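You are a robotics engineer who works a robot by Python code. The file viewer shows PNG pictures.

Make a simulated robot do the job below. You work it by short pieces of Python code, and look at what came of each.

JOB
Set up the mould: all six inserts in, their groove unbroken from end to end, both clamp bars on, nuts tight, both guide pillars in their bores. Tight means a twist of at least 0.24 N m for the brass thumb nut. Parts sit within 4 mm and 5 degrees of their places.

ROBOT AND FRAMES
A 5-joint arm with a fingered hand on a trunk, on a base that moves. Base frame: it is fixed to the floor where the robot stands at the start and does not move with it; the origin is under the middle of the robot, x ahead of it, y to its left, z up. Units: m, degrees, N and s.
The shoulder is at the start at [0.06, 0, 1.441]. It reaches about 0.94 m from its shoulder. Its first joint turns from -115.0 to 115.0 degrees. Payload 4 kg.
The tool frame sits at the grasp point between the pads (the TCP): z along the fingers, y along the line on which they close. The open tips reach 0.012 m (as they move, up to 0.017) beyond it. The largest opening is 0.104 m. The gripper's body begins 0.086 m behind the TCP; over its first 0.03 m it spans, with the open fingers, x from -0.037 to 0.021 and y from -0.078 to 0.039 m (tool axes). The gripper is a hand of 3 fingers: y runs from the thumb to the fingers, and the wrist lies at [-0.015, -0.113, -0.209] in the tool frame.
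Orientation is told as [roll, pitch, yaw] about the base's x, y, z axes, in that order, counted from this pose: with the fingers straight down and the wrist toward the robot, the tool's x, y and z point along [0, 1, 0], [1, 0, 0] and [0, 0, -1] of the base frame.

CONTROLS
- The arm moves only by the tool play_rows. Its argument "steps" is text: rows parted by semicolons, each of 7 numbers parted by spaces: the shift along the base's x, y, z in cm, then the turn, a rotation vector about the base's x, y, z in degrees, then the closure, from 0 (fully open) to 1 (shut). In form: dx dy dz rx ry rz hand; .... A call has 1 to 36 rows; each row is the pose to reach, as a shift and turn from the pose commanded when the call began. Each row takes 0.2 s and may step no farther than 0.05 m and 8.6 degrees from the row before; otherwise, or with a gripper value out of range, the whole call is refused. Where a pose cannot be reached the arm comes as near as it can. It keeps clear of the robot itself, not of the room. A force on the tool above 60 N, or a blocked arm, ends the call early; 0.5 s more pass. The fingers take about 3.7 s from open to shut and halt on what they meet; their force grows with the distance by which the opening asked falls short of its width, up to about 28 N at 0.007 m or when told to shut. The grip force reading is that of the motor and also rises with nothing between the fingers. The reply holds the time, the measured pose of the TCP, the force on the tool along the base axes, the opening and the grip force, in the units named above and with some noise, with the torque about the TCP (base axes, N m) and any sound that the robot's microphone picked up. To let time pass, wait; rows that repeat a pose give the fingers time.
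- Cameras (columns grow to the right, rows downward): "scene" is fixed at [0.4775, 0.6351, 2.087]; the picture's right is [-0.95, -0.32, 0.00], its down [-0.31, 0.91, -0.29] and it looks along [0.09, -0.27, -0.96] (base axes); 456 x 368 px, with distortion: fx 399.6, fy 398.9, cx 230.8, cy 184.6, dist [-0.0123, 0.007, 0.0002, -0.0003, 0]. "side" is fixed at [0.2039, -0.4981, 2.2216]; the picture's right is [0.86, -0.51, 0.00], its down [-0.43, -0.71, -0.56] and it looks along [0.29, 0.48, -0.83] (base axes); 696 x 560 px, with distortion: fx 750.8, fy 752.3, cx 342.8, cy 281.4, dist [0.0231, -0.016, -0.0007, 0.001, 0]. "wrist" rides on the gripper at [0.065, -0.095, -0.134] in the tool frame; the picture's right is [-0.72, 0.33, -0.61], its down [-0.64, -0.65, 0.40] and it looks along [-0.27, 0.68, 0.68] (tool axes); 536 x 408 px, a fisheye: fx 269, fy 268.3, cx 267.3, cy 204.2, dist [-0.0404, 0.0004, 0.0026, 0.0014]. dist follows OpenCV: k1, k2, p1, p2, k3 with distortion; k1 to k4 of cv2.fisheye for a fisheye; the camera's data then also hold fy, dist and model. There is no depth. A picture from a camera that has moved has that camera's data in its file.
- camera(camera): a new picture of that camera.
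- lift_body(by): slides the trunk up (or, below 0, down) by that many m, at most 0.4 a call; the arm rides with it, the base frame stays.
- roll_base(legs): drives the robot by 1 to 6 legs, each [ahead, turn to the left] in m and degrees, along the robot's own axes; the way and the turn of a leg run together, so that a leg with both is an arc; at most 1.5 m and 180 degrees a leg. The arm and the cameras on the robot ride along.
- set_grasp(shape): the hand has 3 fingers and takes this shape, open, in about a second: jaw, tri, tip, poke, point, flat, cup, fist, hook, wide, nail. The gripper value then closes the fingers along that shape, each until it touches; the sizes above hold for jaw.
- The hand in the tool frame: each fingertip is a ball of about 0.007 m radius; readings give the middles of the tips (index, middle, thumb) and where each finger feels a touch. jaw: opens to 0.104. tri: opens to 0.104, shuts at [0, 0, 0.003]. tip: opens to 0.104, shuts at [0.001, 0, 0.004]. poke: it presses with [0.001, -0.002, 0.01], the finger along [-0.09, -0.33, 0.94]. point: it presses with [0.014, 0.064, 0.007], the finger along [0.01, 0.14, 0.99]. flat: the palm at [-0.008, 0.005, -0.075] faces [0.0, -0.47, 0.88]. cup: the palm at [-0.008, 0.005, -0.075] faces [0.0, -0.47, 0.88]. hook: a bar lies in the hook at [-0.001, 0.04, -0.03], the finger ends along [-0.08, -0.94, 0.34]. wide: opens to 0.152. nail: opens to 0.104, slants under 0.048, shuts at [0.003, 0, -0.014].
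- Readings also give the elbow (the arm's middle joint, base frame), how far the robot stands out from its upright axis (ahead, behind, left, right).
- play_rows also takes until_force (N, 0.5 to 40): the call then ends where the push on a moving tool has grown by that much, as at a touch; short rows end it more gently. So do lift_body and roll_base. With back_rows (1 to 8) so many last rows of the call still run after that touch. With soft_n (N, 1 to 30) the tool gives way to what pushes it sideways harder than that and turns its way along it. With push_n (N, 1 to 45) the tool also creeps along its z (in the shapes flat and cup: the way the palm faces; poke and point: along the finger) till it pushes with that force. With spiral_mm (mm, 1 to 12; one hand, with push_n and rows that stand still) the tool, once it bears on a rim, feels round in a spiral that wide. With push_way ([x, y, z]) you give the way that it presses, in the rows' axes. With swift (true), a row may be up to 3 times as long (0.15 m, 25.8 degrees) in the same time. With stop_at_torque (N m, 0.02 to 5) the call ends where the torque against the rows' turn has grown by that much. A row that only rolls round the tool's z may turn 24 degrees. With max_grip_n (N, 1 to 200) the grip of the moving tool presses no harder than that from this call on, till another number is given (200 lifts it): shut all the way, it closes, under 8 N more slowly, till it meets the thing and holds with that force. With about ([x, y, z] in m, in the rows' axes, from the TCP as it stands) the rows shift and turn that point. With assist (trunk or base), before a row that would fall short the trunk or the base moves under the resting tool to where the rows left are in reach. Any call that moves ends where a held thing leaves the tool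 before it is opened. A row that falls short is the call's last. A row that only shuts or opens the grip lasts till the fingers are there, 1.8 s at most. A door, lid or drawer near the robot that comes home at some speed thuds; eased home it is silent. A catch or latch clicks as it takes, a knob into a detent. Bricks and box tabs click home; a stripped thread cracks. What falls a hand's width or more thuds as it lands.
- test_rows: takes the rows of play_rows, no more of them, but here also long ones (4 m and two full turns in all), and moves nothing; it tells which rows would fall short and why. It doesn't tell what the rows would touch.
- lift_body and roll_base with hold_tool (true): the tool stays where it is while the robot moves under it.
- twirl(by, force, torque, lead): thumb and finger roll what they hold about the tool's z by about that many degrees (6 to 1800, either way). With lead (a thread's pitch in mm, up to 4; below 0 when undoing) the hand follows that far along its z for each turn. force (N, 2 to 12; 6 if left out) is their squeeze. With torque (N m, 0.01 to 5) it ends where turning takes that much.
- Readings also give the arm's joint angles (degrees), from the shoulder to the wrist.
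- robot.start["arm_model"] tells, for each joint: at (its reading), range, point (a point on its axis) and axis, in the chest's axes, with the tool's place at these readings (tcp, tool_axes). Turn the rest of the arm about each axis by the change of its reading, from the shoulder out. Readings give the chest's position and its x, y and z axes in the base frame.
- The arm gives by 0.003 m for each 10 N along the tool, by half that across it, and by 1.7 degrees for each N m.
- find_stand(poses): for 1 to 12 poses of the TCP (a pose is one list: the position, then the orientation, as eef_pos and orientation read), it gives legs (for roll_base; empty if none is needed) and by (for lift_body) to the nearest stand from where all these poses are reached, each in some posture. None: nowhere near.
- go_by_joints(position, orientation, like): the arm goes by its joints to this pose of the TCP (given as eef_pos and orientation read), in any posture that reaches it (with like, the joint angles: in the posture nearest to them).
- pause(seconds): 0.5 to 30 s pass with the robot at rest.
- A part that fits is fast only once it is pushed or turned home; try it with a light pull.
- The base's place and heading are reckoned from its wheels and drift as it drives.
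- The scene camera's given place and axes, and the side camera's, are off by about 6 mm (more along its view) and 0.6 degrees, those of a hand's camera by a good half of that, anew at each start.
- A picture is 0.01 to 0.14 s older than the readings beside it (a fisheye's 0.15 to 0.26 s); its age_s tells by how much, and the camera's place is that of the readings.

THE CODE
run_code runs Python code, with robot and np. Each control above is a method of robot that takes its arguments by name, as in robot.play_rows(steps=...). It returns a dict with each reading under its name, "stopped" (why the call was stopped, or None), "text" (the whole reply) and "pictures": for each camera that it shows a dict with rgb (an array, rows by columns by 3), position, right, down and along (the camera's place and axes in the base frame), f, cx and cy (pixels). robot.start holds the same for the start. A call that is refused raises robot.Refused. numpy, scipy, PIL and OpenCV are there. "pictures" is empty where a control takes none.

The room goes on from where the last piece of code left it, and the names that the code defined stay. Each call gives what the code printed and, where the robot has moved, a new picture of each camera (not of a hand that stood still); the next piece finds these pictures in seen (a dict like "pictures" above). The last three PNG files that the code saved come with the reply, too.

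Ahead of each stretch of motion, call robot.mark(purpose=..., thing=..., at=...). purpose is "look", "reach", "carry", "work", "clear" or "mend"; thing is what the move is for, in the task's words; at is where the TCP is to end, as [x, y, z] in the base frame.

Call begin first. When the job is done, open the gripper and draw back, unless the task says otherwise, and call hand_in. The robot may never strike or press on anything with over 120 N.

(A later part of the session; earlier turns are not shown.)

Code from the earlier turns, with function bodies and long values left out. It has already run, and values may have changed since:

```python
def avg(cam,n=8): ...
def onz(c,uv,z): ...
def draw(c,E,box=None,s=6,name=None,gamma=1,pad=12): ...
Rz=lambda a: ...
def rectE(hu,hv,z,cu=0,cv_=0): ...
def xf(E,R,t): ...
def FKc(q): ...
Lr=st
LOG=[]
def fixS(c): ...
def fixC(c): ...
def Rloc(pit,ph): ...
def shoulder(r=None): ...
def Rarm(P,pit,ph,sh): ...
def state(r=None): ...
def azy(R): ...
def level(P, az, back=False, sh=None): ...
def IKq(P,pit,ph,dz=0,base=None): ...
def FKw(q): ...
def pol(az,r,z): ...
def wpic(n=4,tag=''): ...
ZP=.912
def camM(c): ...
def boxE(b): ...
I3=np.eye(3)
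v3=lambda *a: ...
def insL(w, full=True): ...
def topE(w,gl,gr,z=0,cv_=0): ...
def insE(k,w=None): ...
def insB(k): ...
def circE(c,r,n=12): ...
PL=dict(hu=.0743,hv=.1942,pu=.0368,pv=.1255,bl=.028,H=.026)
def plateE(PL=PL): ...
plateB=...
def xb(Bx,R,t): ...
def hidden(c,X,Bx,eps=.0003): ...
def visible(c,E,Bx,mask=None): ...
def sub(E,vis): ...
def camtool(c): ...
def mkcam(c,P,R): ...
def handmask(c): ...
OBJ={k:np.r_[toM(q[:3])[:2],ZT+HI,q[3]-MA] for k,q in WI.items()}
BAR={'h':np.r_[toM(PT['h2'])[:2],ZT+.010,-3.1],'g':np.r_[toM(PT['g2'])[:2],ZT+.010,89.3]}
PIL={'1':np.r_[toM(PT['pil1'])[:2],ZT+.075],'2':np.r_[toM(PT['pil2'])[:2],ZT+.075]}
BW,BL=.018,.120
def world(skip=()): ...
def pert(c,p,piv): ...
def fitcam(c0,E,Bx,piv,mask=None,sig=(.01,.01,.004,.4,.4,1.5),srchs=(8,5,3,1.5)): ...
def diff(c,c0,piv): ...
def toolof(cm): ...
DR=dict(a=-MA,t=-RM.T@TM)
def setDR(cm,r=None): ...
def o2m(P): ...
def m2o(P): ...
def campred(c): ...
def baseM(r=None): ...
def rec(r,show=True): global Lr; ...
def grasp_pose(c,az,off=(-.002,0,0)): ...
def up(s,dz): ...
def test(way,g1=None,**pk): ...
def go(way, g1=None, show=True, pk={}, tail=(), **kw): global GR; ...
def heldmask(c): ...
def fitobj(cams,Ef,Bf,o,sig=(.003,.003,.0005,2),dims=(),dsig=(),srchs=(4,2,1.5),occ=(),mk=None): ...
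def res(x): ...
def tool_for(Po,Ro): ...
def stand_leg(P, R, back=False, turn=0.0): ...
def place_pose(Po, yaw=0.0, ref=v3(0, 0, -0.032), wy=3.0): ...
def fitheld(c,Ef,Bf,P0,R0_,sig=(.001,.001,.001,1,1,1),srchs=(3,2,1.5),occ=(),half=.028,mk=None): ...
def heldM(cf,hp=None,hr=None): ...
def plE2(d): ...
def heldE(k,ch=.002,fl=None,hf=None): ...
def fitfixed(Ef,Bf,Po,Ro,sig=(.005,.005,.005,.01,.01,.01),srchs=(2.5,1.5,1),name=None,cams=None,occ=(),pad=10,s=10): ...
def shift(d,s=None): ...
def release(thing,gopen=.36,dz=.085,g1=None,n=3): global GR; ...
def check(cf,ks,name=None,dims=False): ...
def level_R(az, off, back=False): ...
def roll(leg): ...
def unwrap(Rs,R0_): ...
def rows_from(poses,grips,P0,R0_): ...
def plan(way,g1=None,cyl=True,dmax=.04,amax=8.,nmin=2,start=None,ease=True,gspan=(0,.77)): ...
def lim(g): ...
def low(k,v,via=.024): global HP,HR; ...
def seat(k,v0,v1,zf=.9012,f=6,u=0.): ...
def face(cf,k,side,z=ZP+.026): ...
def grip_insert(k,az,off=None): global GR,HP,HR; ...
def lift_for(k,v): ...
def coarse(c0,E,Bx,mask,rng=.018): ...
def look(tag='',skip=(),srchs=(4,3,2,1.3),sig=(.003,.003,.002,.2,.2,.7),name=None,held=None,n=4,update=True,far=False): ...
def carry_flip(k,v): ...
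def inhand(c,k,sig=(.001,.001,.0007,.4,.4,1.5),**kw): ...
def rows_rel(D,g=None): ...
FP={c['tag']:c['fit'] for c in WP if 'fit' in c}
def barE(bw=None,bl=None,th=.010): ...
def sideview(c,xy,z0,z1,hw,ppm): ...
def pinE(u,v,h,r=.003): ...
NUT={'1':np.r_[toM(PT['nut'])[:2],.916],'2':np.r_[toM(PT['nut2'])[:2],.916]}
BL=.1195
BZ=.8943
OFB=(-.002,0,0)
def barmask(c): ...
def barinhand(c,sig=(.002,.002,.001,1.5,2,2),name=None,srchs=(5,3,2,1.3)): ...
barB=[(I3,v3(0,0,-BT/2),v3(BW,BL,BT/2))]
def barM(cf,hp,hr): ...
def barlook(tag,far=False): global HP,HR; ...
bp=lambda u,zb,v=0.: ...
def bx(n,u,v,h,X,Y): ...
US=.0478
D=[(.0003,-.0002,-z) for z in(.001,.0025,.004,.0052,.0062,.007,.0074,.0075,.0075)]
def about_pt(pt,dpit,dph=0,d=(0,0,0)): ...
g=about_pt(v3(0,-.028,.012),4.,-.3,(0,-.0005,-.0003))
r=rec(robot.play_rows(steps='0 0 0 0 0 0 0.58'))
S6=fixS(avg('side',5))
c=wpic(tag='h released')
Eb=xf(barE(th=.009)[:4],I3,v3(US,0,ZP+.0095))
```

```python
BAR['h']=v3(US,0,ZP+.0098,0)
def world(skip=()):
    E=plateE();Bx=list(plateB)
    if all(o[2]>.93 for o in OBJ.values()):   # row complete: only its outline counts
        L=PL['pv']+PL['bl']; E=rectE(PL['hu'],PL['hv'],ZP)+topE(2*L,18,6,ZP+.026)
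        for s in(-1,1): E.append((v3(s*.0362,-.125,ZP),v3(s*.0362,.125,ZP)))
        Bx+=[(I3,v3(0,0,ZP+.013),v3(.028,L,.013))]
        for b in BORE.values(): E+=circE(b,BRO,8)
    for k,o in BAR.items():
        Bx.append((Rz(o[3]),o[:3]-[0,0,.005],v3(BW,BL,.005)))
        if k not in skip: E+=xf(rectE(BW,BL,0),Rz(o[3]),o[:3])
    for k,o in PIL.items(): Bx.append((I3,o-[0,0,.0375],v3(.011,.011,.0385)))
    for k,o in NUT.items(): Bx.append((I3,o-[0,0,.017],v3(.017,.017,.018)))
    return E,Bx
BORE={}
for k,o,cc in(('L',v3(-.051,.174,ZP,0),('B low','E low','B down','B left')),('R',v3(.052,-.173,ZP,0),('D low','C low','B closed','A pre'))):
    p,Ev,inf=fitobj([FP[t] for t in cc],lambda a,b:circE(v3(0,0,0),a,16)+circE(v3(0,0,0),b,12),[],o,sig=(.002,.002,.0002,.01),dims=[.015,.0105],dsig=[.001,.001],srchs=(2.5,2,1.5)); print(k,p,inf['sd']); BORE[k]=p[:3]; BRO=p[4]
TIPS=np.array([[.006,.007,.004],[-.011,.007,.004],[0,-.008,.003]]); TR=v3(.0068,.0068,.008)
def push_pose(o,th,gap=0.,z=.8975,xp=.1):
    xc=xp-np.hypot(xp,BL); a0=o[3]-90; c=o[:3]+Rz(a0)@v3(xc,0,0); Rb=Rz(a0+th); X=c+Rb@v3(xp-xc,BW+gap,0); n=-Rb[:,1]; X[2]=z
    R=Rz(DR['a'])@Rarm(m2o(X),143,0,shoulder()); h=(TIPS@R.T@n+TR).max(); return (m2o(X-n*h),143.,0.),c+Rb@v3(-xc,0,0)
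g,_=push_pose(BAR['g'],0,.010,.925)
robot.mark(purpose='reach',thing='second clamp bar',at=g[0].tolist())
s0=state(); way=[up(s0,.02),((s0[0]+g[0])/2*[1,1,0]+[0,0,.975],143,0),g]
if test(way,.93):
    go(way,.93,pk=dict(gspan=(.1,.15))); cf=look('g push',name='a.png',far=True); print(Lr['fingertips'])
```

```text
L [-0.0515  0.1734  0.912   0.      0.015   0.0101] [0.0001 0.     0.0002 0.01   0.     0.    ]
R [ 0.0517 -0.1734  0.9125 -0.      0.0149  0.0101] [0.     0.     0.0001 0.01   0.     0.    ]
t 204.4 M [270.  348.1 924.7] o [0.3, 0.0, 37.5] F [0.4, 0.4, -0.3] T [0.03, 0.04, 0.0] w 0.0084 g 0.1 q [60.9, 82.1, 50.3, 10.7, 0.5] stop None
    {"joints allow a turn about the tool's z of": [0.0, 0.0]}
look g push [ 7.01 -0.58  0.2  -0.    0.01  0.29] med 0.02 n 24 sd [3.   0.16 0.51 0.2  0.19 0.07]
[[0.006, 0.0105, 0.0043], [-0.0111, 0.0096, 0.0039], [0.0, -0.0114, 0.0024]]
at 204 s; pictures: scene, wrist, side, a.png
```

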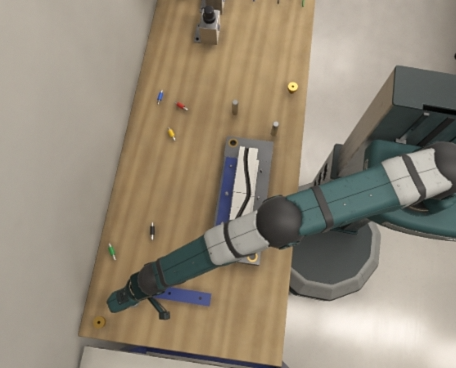

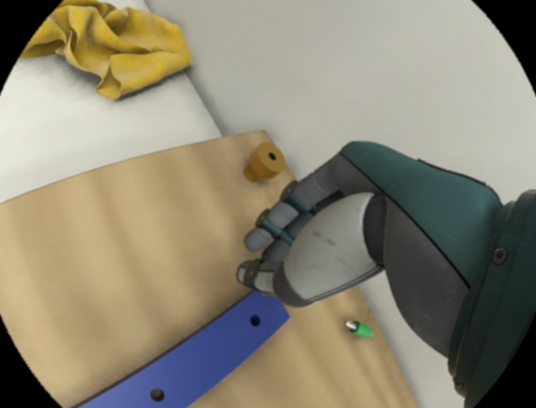

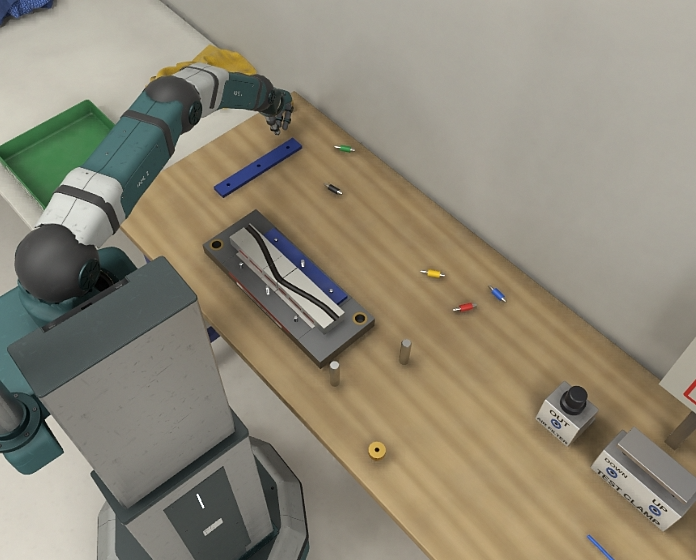

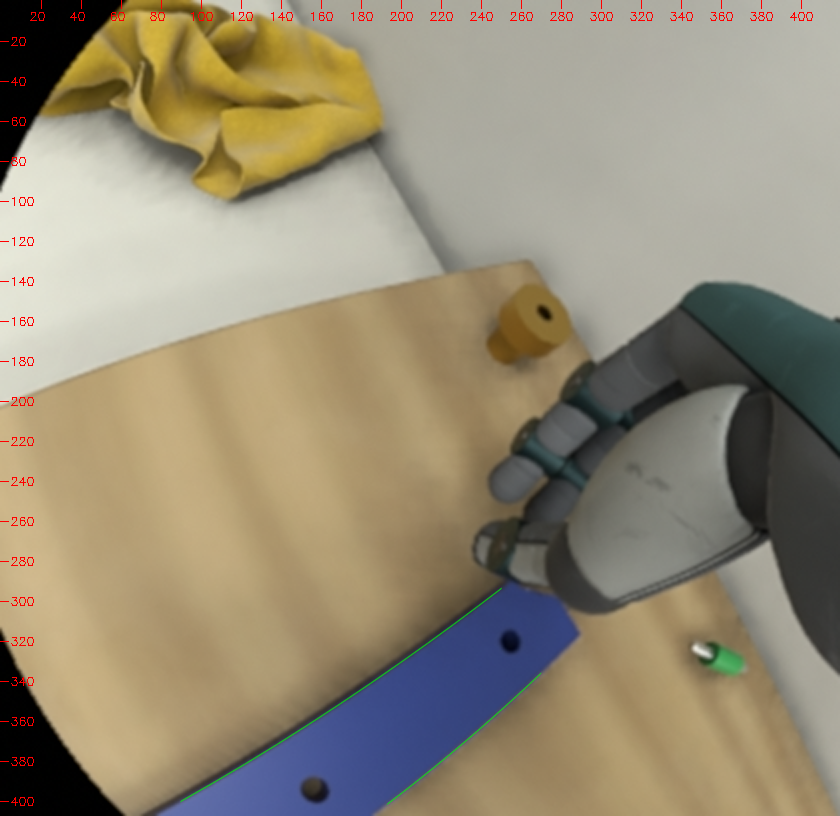

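```python
hq=onz(cf,(255,320),.8918); print(hq,onz(cf,(272,156),.915),NUT['2']); DR['t'][0]+=.2606-hq[0]
TIPS=np.array(Lr['fingertips'])
o=BAR['g'].copy(); way=[push_pose(o,0,.008,.902)[0]]+[push_pose(o,t)[0] for t in(-1,-12,-24,-36,-48,-60)]
robot.mark(purpose='work',thing='second clamp bar',at=way[-1][0].tolist())
go(way,pk=dict(dmax=.009,cyl=False))
def findbar():
    S=fixS(avg('side',3)); C=fixC(avg('scene',3)); out=[]
    for c in(camM(S),camM(C)):
        im=c['rgb'].astype(int); m=(im[...,2]>im[...,0]+35)&(im[...,2]>im[...,1]+30); ii,jj=np.nonzero(m); X=onz(c,np.c_[jj,ii].astype(float),.89)
        X=X[(X[:,0]>.02)&(X[:,0]<.31)&(X[:,1]>.11)&(X[:,1]<.44)&((X[:,0]>.09)|(X[:,1]>.2))][:,:2]; w,v=np.linalg.eigh(np.cov(X.T)); d=v[:,1]*np.sign(v[1,1]); s=X@d
        out.append((X.mean(0),np.degrees(np.arctan2(-d[0],d[1])),s.min(),s.max(),len(X))); print(out[-1])
    return camM(S),camM(C),out
Sg,Cg,out=findbar(); print(push_pose(o,-60)[1])
```

```text
[0.2697 0.3066 0.8918] [0.3561 0.4119 0.915 ] [0.3464 0.4117 0.916 ]
t 209.7 M [226.6 190.7 896.7] o [-0.2, 0.1, 27.4] F [0.3, 0.5, -0.5] T [0.0, 0.01, 0.0] w 0.0083 g 0.0 q [71.8, 72.0, 80.7, -9.6, -0.3] stop None
    {'touch': [None, None, [-0.0059, -0.0181, 0.0048]], "joints allow a turn about the tool's z of": [0.0, 0.0]}
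(array([0.1431, 0.2483]), np.float64(33.25183917879861), np.float64(0.011153352817932114), np.float64(0.24853562866408332), 1226)
(array([0.1337, 0.2646]), np.float64(33.27378508262321), np.float64(0.046835203820964455), np.float64(0.24513242989125697), 717)
[0.1426 0.2596 0.8918]
at 210 s; pictures: scene, wrist, side
```

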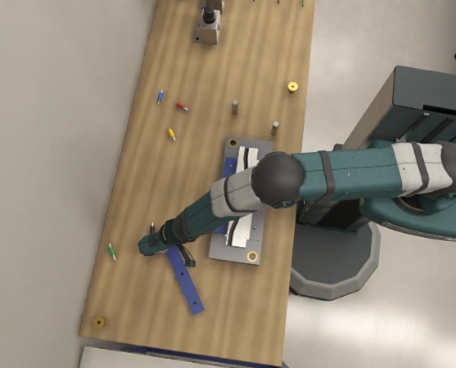

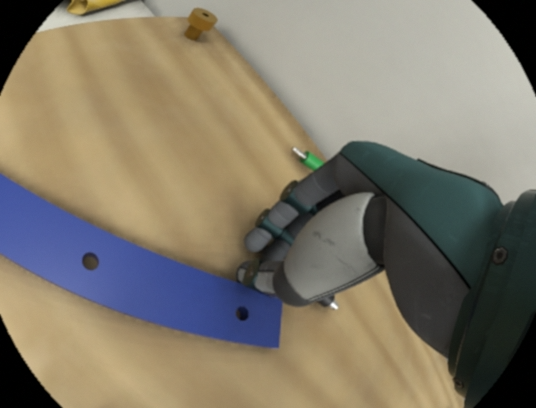

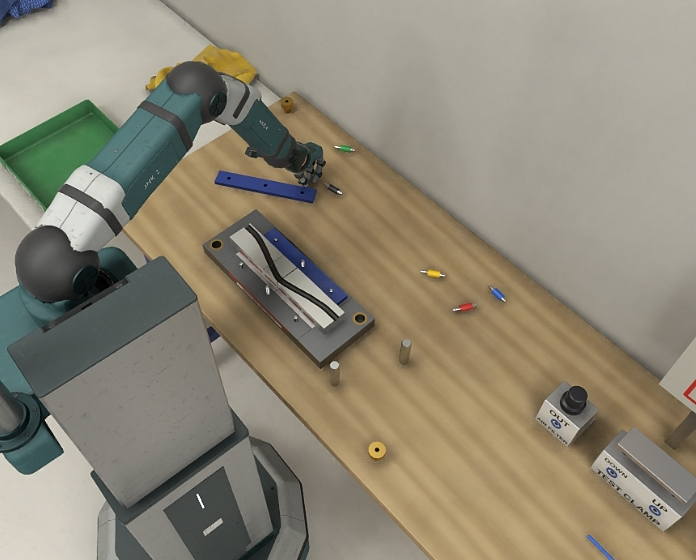

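```python
p,Ev,inf=fitobj([Sg,Cg],lambda:barE(th=.009),barB,v3(.141,.248,.8918,33.25),sig=(.003,.003,.0005,1),srchs=(2,1.5,1)); print(p,inf['med'])
a=np.radians(29); way=[shift([-.0122*np.cos(a+.04),-.0122*np.sin(a+.04),0]),shift([-.0243*np.cos(a),-.0243*np.sin(a),0])]
go(way,pk=dict(dmax=.007,cyl=False,ease=False))
Sg,Cg,out=findbar()
p,Ev,inf=fitobj([Sg,Cg],lambda:barE(th=.009),barB,v3(*(out[0][0]+[-.002,0]),.8918,out[0][1]),sig=(.003,.003,.0005,1),srchs=(2.5,1.5,1)); print(p,inf['med']); BAR['g']=np.r_[p[:2],.8918,p[3]]
g=up(grasp_pose(np.r_[BAR['g'][:2],BZ],BAR['g'][3],OFB),.035); print(g)
if abs(g[2]+2.5)<3.5:
    robot.mark(purpose='reach',thing='second clamp bar',at=up(g,-.035)[0].tolist())
    s0=state(); way=[shift([.003,.002,.022]),((s0[0]+g[0])/2*[1,1,0]+[0,0,.935],143,g[2]/2),g]
    go(way,.45,pk=dict(dmax=.025,gspan=(.22,.25))); cf=look('g pre',name='a.png')
    p,Ev,inf=fitobj([cf],lambda:barE(th=.009),barB,BAR['g'],sig=(.002,.002,.001,1)); print(p,inf['sd'],inf['med']); draw(cf,Ev,name='b.png',s=4)
```

```text
[ 0.1435  0.2493  0.8918 33.415 ] 0.09131667648090422
t 211.2 M [203.9 178.6 896.4] o [-0.2, 0.1, 26.6] F [1.5, 2.2, 0.3] T [0.01, 0.04, 0.01] w 0.0064 g 0.2 q [72.3, 69.7, 87.1, -13.7, -0.3] stop None
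    {'touch': [None, None, [-0.002, -0.0202, 0.0039]], "joints allow a turn about the tool's z of": [0.0, 0.0]}
(array([0.1343, 0.2427]), np.float64(23.55397992197243), np.float64(0.051843581297970176), np.float64(0.28995641287743656), 1230)
(array([0.1267, 0.2622]), np.float64(23.43033506133443), np.float64(0.08653470336661537), np.float64(0.28752443316043347), 705)
[ 0.1342  0.2451  0.8918 23.8146] 0.06678023057255485
(array([0.6279, 0.595 , 0.926 ]), np.float64(142.9986223488825), np.float64(-0.9611804243374422))
t 213.4 M [131.7 247.6 930.1] o [-0.7, -0.1, 36.0] F [-0.6, -0.2, 0.3] T [-0.01, -0.01, 0.02] w 0.0565 g 0.1 q [63.8, 61.4, 100.4, -18.8, -1.1] stop None
    {"joints allow a turn about the tool's z of": [0.0, 0.0]}
look g pre [ 1.17  0.11  0.21  0.04 -0.14  0.08] med 0.05 n 42 sd [0.12 0.14 0.13 0.1  0.11 0.06]
[ 0.1342  0.245   0.8918 23.8093] [0.0001 0.0001 0.0001 0.0294] 0.041417462209546195
at 213 s; pictures: scene, wrist, side, a.png, b.png
```

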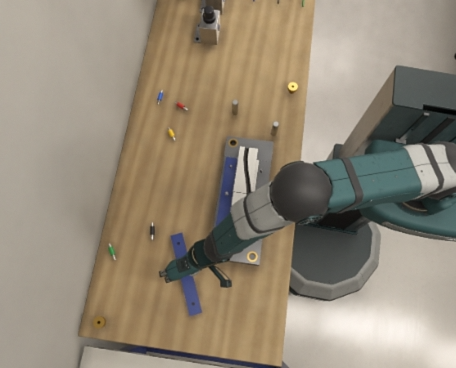

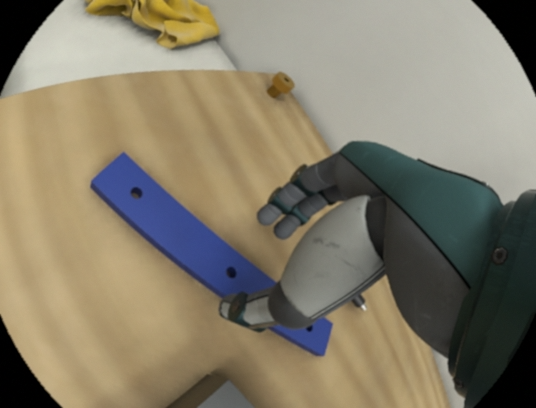

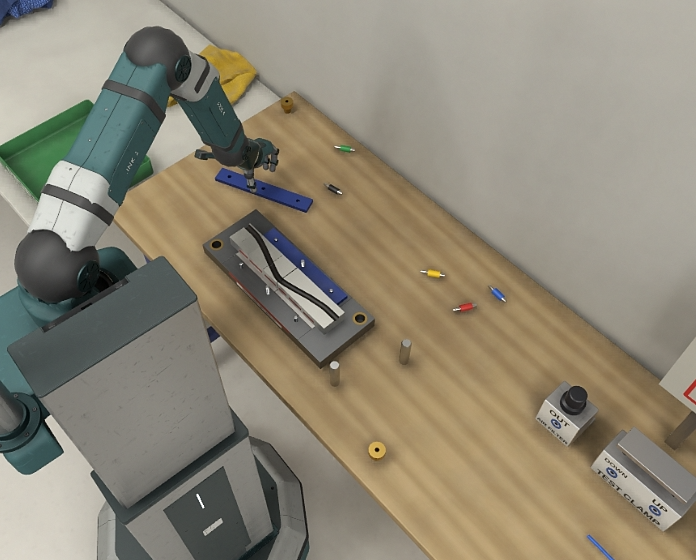

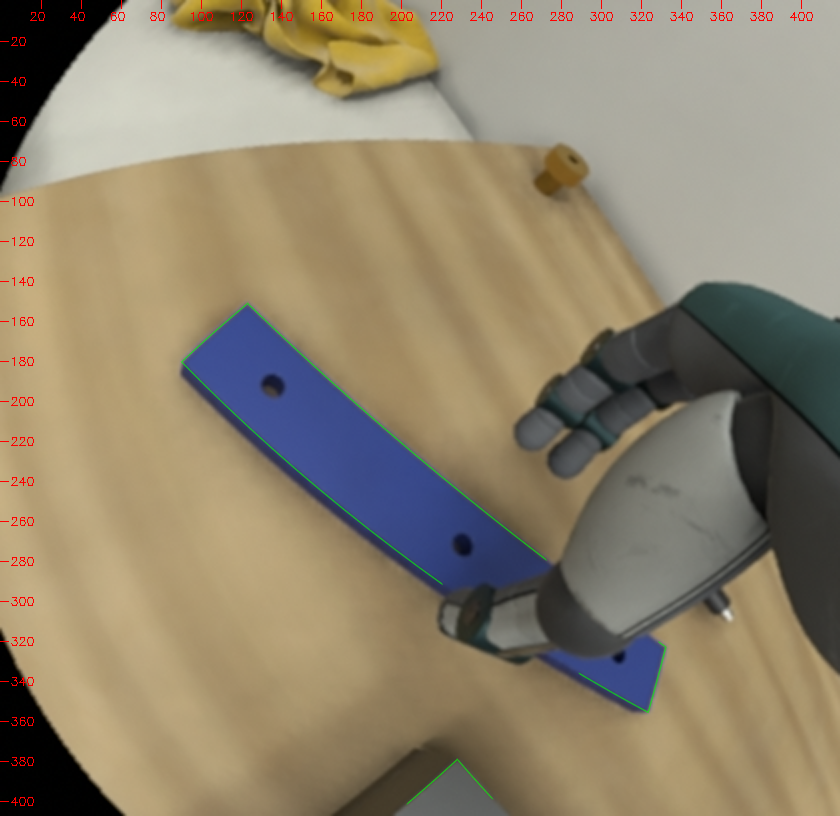

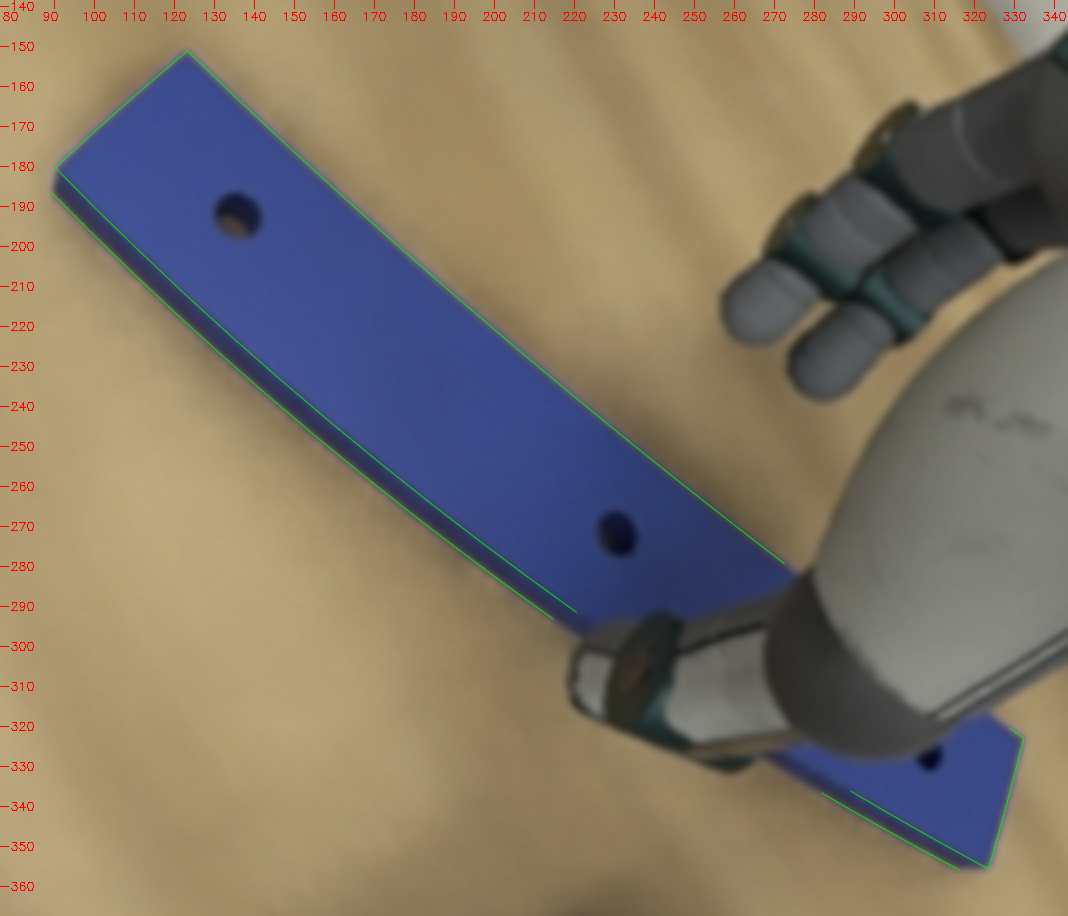

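```python
e=(m2o([-US,0,.965]),143,-4); print(IKq(*e),IKq(*up(e,-.02)),IKq(*e,dz=.06)); ok=test([(m2o([.05,.12,.98]),143,-2),e,up(e,-.02)]); print(ok)
g=grasp_pose(np.r_[BAR['g'][:2],.8948],BAR['g'][3],(-.002,-.001,0))
go([up(g,.016),g],pk=dict(dmax=.01),until_force=3)
cf=look('g down'); P,R=toolof(cf); print((P+np.array(Lr['fingertips'])@R.T)*1000)
if P[2]<.8958:
    rec(robot.play_rows(steps='0 0 0 0 0 0 1')); GR=1.
    cg=campred(wpic(tag='g closed')); P,R=toolof(cg); o=BAR.pop('g'); HR=R.T@Rz(o[3]); HP=R.T@(o[:3]-P); t=np.array(Lr['touch']); HP[1]=(t[:2,1].mean()+t[2,1])/2
    HP,HR=barinhand(cg,sig=(.002,.002,.001,.3,.3,2),srchs=(3,2.5,2,1.3),name='a.png'); print(HP)
```

```text
(array([ 90.1297,  49.2535, 145.0902, -51.3437,  -4.    ]), np.float64(2.43375854577699e-12)) (array([ 90.1298,  53.6893, 142.9503, -53.6396,  -4.    ]), np.float64(8.799371951257605e-13)) (array([ 90.13  ,  62.0444, 138.1618, -57.2063,  -4.    ]), np.float64(3.415970885101692e-14))
True
t 216.0 M [135.3 246.  895.9] o [-0.5, -0.1, 35.6] F [-1.1, 0.2, 0.5] T [-0.01, 0.0, 0.01] w 0.0568 g 0.1 q [64.0, 66.8, 96.7, -20.7, -0.8] stop stopped in row 8: the force on the tool changed by as much as was asked; the commanded pose now lies on the row's line, as far along as the tool got
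    {'touch': [None, [-0.0067, 0.0354, 0.0121], [0.0041, -0.0407, 0.0121]], "joints allow a turn about the tool's z of": [0.0, 0.0], 'stopped in row 8': "the force on the tool changed by as much as was asked; the commanded pose now lies on the row's line, as far along as the tool got"}
look g down [-0.69  0.74 -0.59 -0.03 -0.11 -0.04] med 0.03 n 46 sd [0.08 0.09 0.1  0.08 0.1  0.05]
[[164.6411 266.3805 890.9538]
 [172.5692 250.6379 890.7323]
 [100.1367 231.7204 892.6744]]
t 218.4 M [134.5 247.2 895.4] o [-0.6, -0.2, 35.5] F [0.0, 2.6, 3.0] T [0.06, -0.04, 0.06] w 0.0258 g 28.3 q [64.0, 66.9, 96.7, -20.8, -0.9] stop None
    {'mean force': [0.12, 0.07, 1.4], 'touch': [[0.0049, 0.0174, 0.0038], [-0.012, 0.0173, 0.0042], [0.0002, -0.0206, 0.0036]], "joints allow a turn about the tool's z of": [0.0, 0.0]}
bar in hand [-0.26  0.22 -0.04  0.11 -0.01  0.21] sd [0.09 0.07 0.1  0.14 0.08 0.05] med 0.06 n 102 [-0.3]
  tips in bar [[20.9, 7.2, -1.3], [21.7, -10.5, -0.3], [-22.3, 1.9, 0.3]]
[-0.002  -0.0014  0.0036]
at 218 s; pictures: scene, wrist, side, a.png
```

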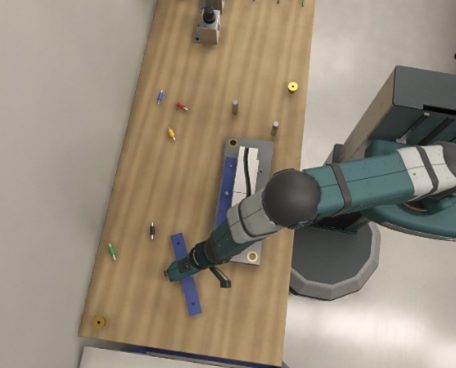

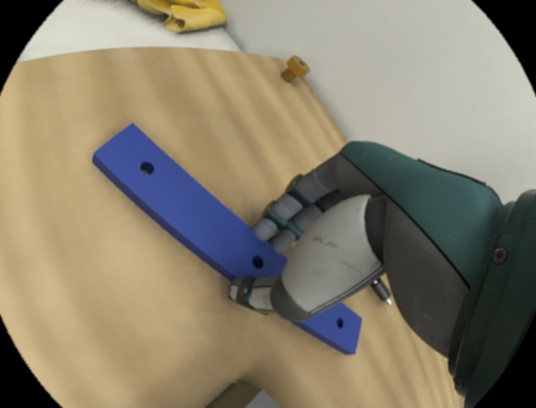

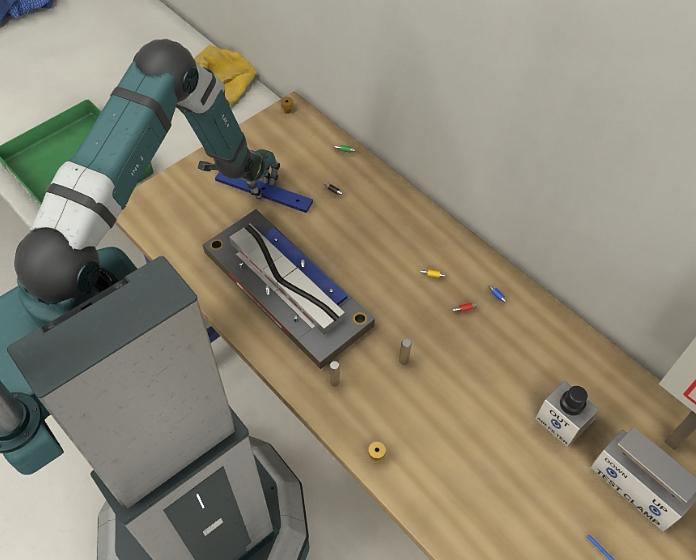

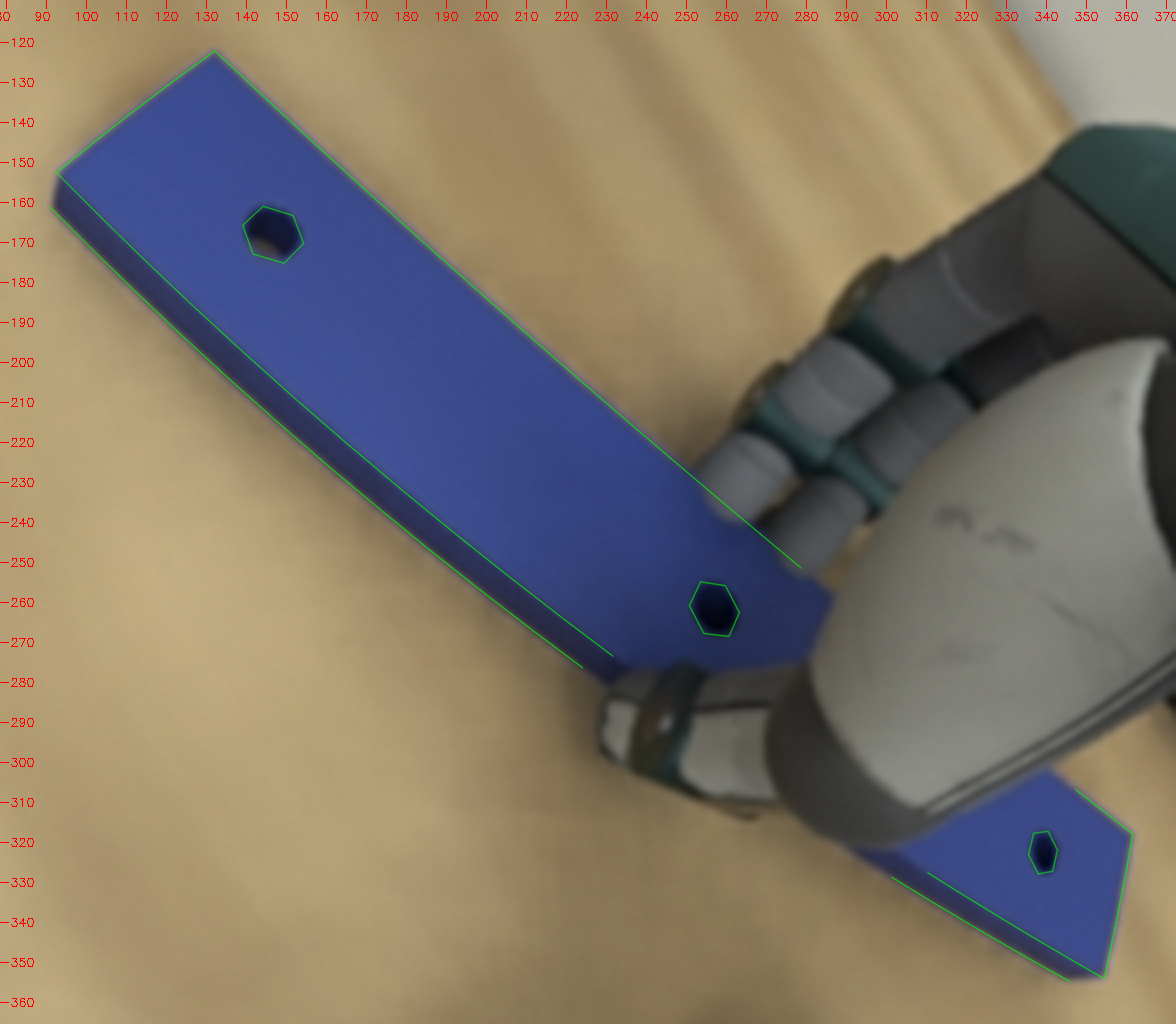

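```python
g=bp(-US,.955); print(g,place_pose.err); s0=state()
robot.mark(purpose='carry',thing='second clamp bar',at=up(g,-.018)[0].tolist())
way=[up(s0,.03),(s0[0]+(g[0]-s0[0])*[.04,.04,0]+[0,0,.075],s0[1],s0[2]),((s0[0]+g[0])/2*[1,1,0]+[0,0,.985],g[1],g[2]),g]
if test(way,dmax=.025):
    go(way,pk=dict(dmax=.025)); H,Po,Ro=barlook('g preplace'); bp(-US,.942); print(place_pose.err,baseM())
```

```text
(array([0.5017, 0.3179, 0.9646]), np.float64(142.7391150120926), np.float64(-3.86979015620709)) [-1.7384  0.1092 -0.0325]
t 222.7 M [-46.2  -0.  966.6] o [-2.5, -0.1, 11.8] F [-0.5, -0.8, -5.8] T [0.06, 0.01, -0.03] w 0.0248 g 28.1 q [90.3, 48.9, 145.0, -51.1, -4.2] stop None
    {'touch': [[0.0058, 0.0163, 0.0045], [-0.0106, 0.0176, 0.0045], [-0.002, -0.019, 0.0037]], "joints allow a turn about the tool's z of": [0.0, 0.0]}
look g preplace [ 1.95  2.3  -1.78  0.03 -0.17  0.08] med 0.08 n 75 sd [0.09 0.24 0.25 0.09 0.11 0.04]
bar in hand [-0.64 -0.16  0.42  0.62  1.13 -1.95] sd [0.11 0.09 0.13 0.19 0.09 0.06] med 0.13 n 103 [0.8]
  tips in bar [[21.3, 7.1, -0.8], [22.6, -9.2, 1.3], [-22.3, 1.4, 0.6]]
holes (underside) [[-48.87, 88.79, 950.77], [-45.88, -0.65, 951.93], [-42.9, -90.09, 953.1]] rot [-0.76  0.72  1.91]
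[ 0.4294 -0.0252  0.0082] [-0.393  -0.0499 86.8763]
at 223 s; pictures: scene, wrist, side, a.png, b.png
```

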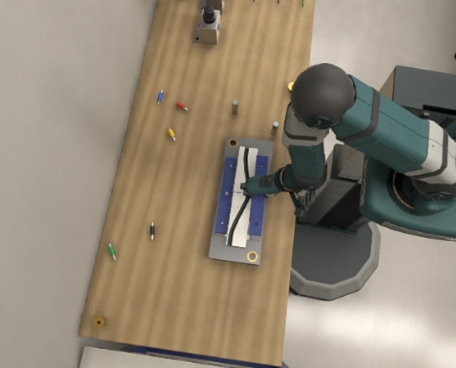

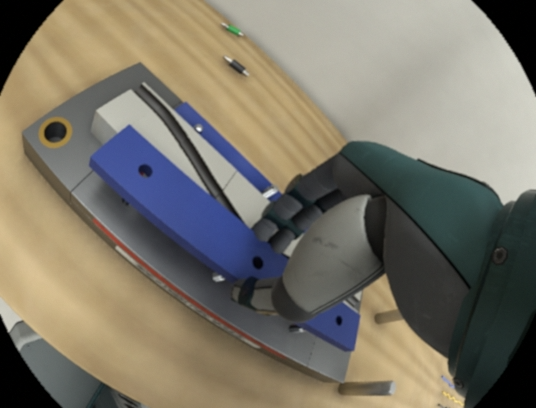

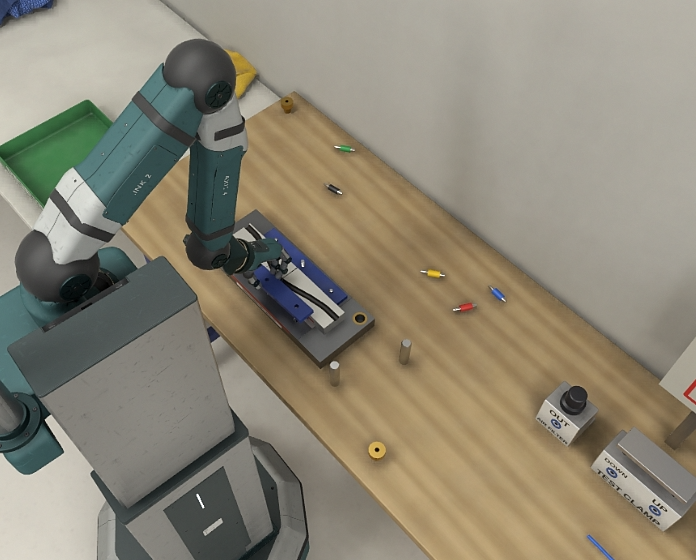

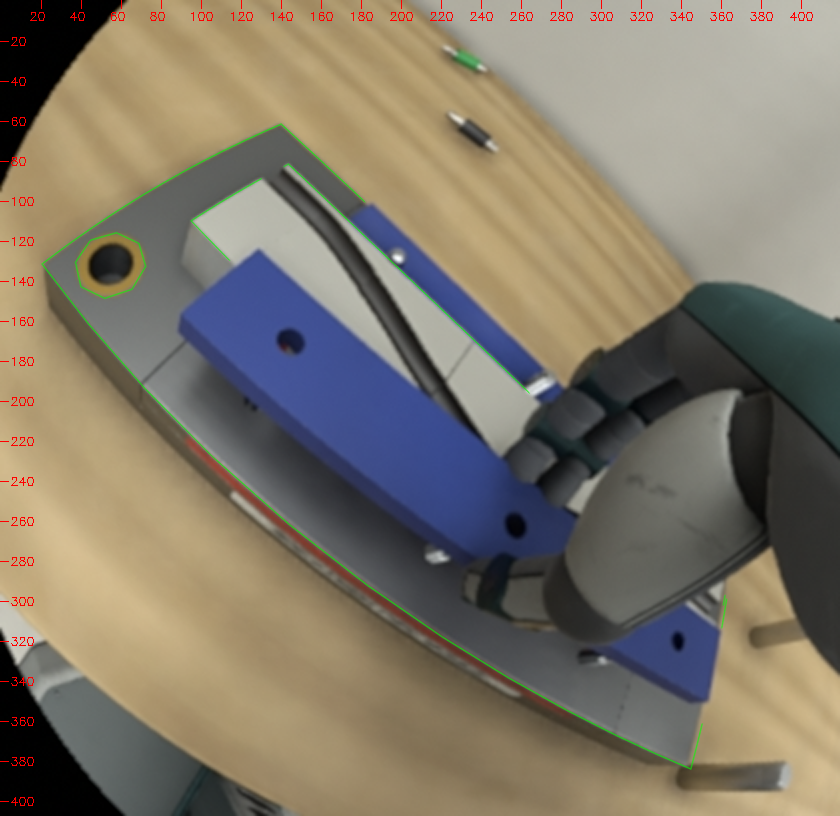

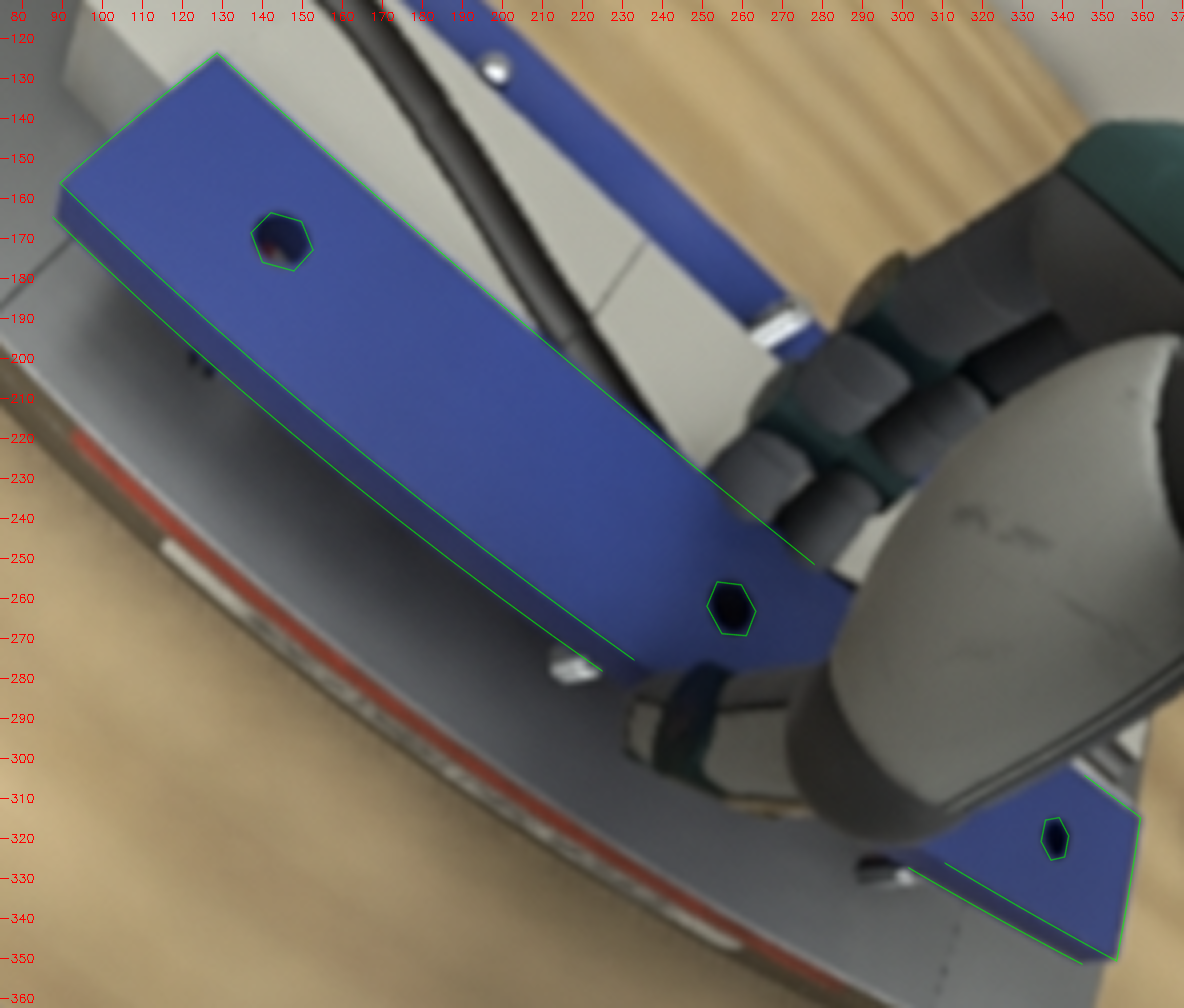

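```python
import inspect
s=bp(-US,.9412); print(s,state(),place_pose.err, IKq(*s))
```

```text
(array([0.5004, 0.3155, 0.953 ]), np.float64(141.9968302138857), np.float64(-2.0796984607729048)) (array([0.5024, 0.3156, 0.9637]), np.float64(142.83003103129946), np.float64(-4.215224647255494)) [ 0.4294 -0.0252  0.0082] (array([ 90.4174,  52.1091, 144.3246, -54.4368,  -2.0797]), np.float64(2.7387286855556437e-12))
at 223 s; pictures: none, as the robot has not moved
```

```python
s=bp(-US,.9412); robot.mark(purpose='carry',thing='second clamp bar',at=(s[0]+[0,0,-.006]).tolist())
go([s],pk=dict(dmax=.006)); H,Po,Ro=barlook('g low')
```

```text
t 224.3 M [-45.2   3.1 955.3] o [-1.2, -1.0, 10.0] F [-0.1, 0.2, -6.5] T [0.02, -0.03, 0.01] w 0.0249 g 28.0 q [90.4, 51.8, 144.6, -54.4, -2.0] stop None
    {'touch': [[0.0053, 0.0156, 0.0041], [-0.0111, 0.0162, 0.0045], [-0.0001, -0.0199, 0.0034]], "joints allow a turn about the tool's z of": [0.0, 0.0]}
look g low [-1.68  0.55  1.05 -0.45 -0.17 -0.27] med 0.14 n 85 sd [0.06 0.27 0.14 0.07 0.11 0.04]
bar in hand [ 0.72 -0.18 -0.01 -0.53 -1.23  2.48] sd [0.1  0.09 0.12 0.18 0.09 0.06] med 0.10 n 100 [-0.4]
  tips in bar [[21.2, 7.3, -0.8], [23.1, -8.9, 0.9], [-22.8, 1.8, 0.8]]
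holes (underside) [[-44.36, 90.87, 941.62], [-48.48, 1.49, 943.41], [-52.6, -87.9, 945.2]] rot [-1.17 -0.77 -2.63]
at 224 s; pictures: scene, wrist, side, a.png, b.png
```

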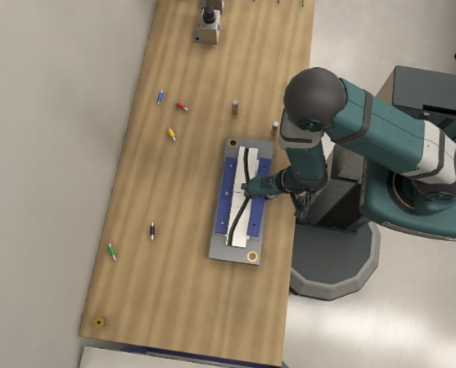

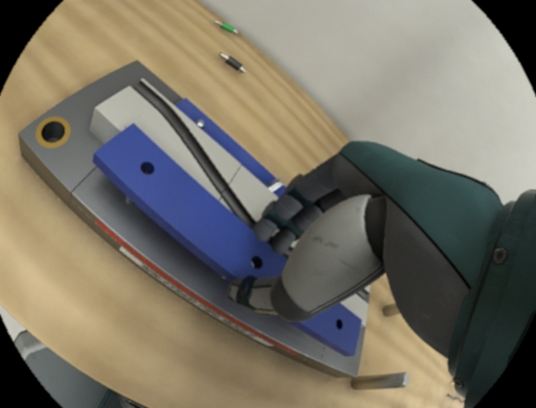

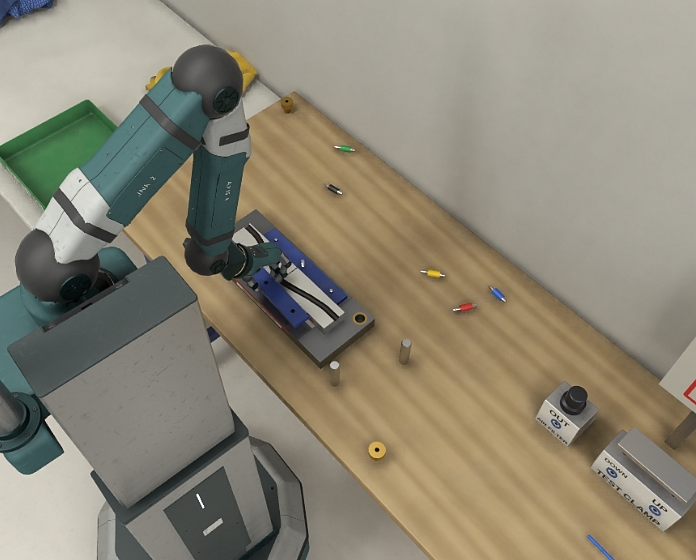

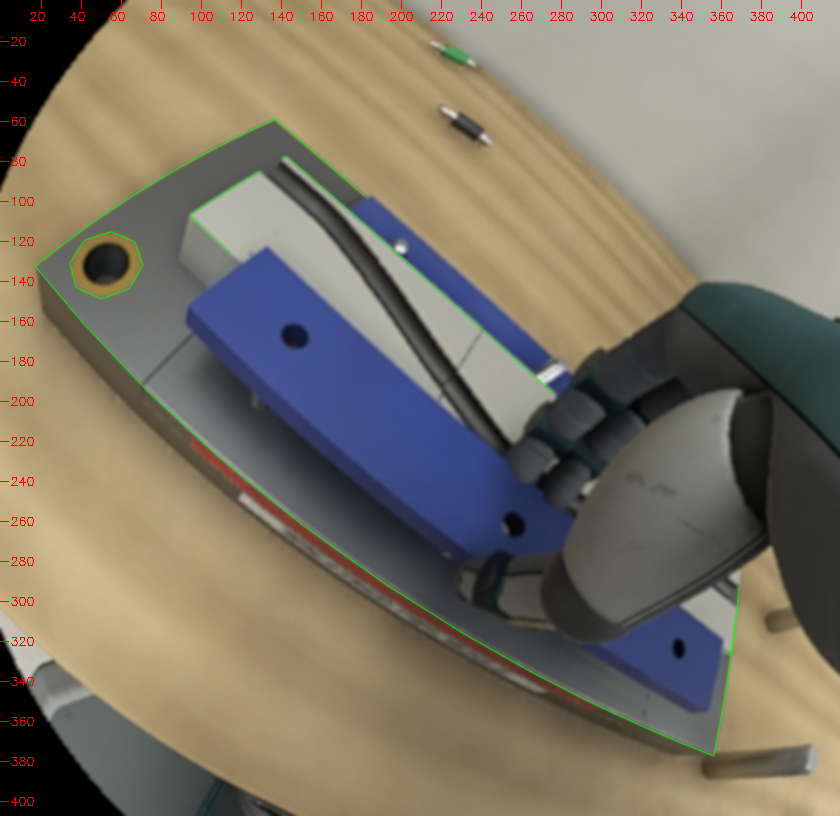

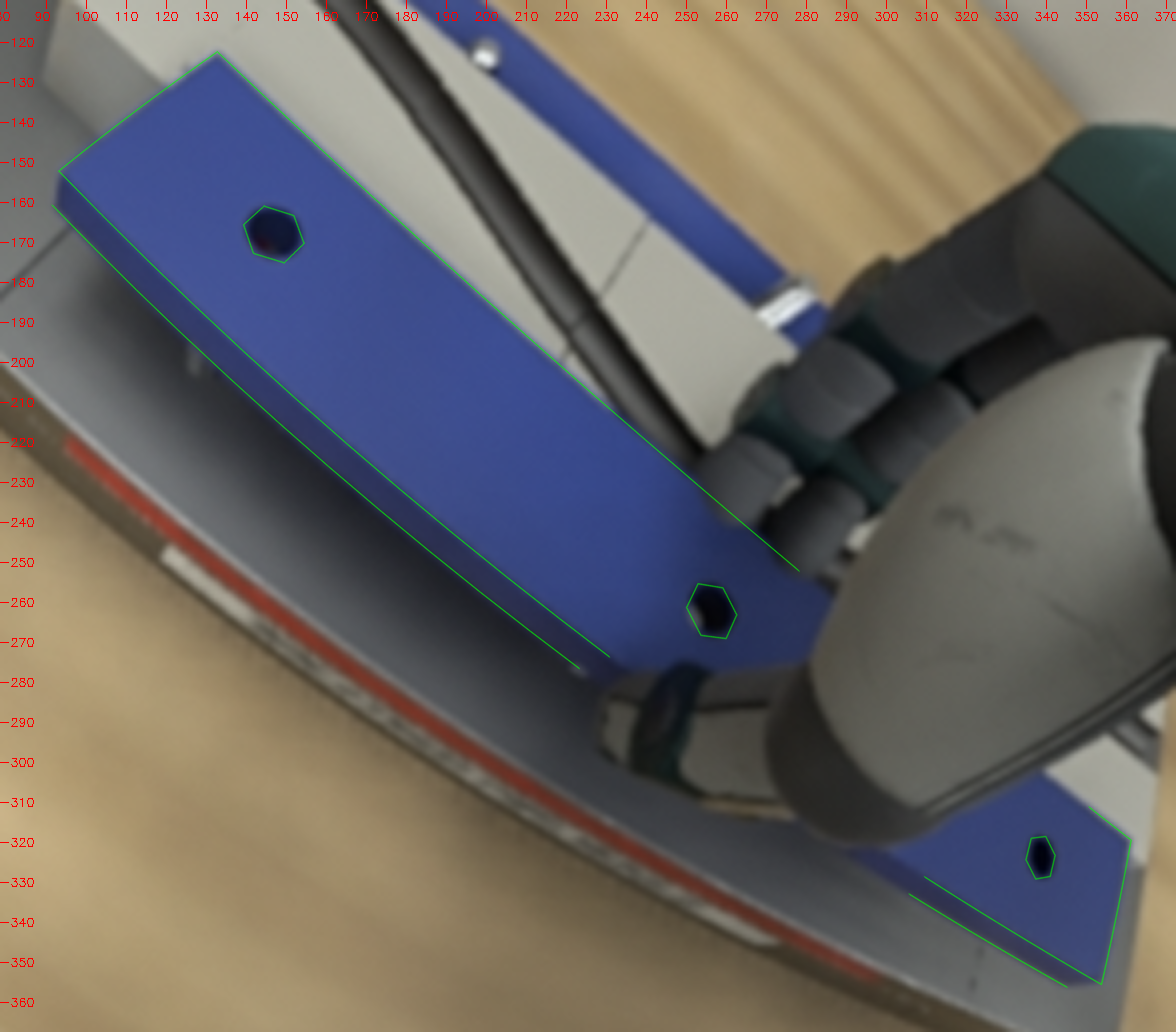

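```python
for i in range(3):
    H,Po,Ro=barlook('g low%d'%i)
r=robot.camera(camera='wrist'); print(r['text'])
for l in LOG[-8:]: print(l['time'],l['eef_pos'],l['orientation'],l['gripper_width'],l['fingertips'],l.get('touch'))
```

```text
look g low0 [-0.   -0.03  0.03 -0.45 -0.15  0.  ] med 0.14 n 85 sd [0.07 0.28 0.14 0.07 0.12 0.04]
bar in hand [-0.03 -0.01 -0.01  0.03  0.02 -0.02] sd [0.1  0.09 0.12 0.18 0.09 0.06] med 0.09 n 101 [-0.4]
  tips in bar [[21.2, 7.4, -0.8], [23.1, -8.9, 0.9], [-22.8, 1.8, 0.8]]
holes (underside) [[-44.4, 90.83, 941.7], [-48.5, 1.44, 943.45], [-52.59, -87.95, 945.2]] rot [-1.14 -0.73 -2.62]
look g low1 [ 0.   -0.01 -0.02 -0.44 -0.15  0.  ] med 0.13 n 85 sd [0.07 0.28 0.14 0.07 0.12 0.04]
bar in hand [-0.01 -0.01 -0.03  0.02  0.01 -0.01] sd [0.1  0.09 0.12 0.18 0.09 0.06] med 0.10 n 101 [-0.3]
  tips in bar [[21.2, 7.4, -0.9], [23.2, -8.9, 0.9], [-22.8, 1.8, 0.8]]
holes (underside) [[-44.42, 90.82, 941.72], [-48.51, 1.43, 943.46], [-52.59, -87.96, 945.2]] rot [-1.13 -0.71 -2.61]
look g low2 [ 0.   -0.02  0.02 -0.44 -0.14  0.  ] med 0.14 n 85 sd [0.07 0.28 0.14 0.07 0.12 0.04]
bar in hand [ 0.01  0.01  0.02 -0.01 -0.01  0.01] sd [0.1  0.09 0.13 0.18 0.09 0.06] med 0.10 n 101 [-0.3]
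  tips in bar [[21.2, 7.4, -0.8], [23.2, -8.9, 0.9], [-22.8, 1.8, 0.8]]
holes (underside) [[-44.4, 90.81, 941.72], [-48.5, 1.42, 943.47], [-52.6, -87.97, 945.22]] rot [-1.14 -0.71 -2.62]
taken
204.4 [0.739, 0.7211, 0.9216] [0.3, 0.0, 37.5] 0.0084 [[0.006, 0.0105, 0.0043], [-0.0111, 0.0096, 0.0039], [0.0, -0.0114, 0.0024]] None
209.7 [0.7307, 0.5591, 0.8934] [-0.2, 0.1, 27.4] 0.0083 [[0.006, 0.0105, 0.0043], [-0.0111, 0.0096, 0.0039], [0.0, -0.0114, 0.0024]] [None, None, [-0.0059, -0.0181, 0.0048]]
211.2 [0.711, 0.5426, 0.8931] [-0.2, 0.1, 26.6] 0.0064 [[0.006, 0.0105, 0.0043], [-0.0111, 0.0096, 0.0039], [-0.0012, -0.012, 0.0031]] [None, None, [-0.002, -0.0202, 0.0039]]
213.4 [0.6262, 0.5953, 0.9268] [-0.7, -0.1, 36.0] 0.0565 [[0.0059, 0.0354, 0.0044], [-0.0117, 0.0363, 0.0048], [0.0002, -0.0376, 0.0025]] None
216.0 [0.6289, 0.5941, 0.8924] [-0.5, -0.1, 35.6] 0.0568 [[0.0059, 0.0354, 0.0044], [-0.0117, 0.0363, 0.0048], [0.0002, -0.0376, 0.0025]] [None, [-0.0067, 0.0354, 0.0121], [0.0041, -0.0407, 0.0121]]
218.4 [0.6287, 0.5945, 0.8925] [-0.6, -0.2, 35.5] 0.0258 [[0.0052, 0.0195, 0.0049], [-0.0125, 0.0203, 0.0041], [-0.0001, -0.0237, 0.0031]] [[0.0049, 0.0174, 0.0038], [-0.012, 0.0173, 0.0042], [0.0002, -0.0206, 0.0036]]
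222.7 [0.5024, 0.3156, 0.9637] [-2.5, -0.1, 11.8] 0.0248 [[0.0052, 0.0195, 0.0049], [-0.0111, 0.0213, 0.0033], [-0.002, -0.0239, 0.003]] [[0.0058, 0.0163, 0.0045], [-0.0106, 0.0176, 0.0045], [-0.002, -0.019, 0.0037]]
224.3 [0.5013, 0.3162, 0.9542] [-1.2, -1.0, 10.0] 0.0249 [[0.0052, 0.0195, 0.0049], [-0.0111, 0.0213, 0.0033], [0.0001, -0.0245, 0.003]] [[0.0053, 0.0156, 0.0041], [-0.0111, 0.0162, 0.0045], [-0.0001, -0.0199, 0.0034]]
at 224 s; pictures: a.png, b.png
```

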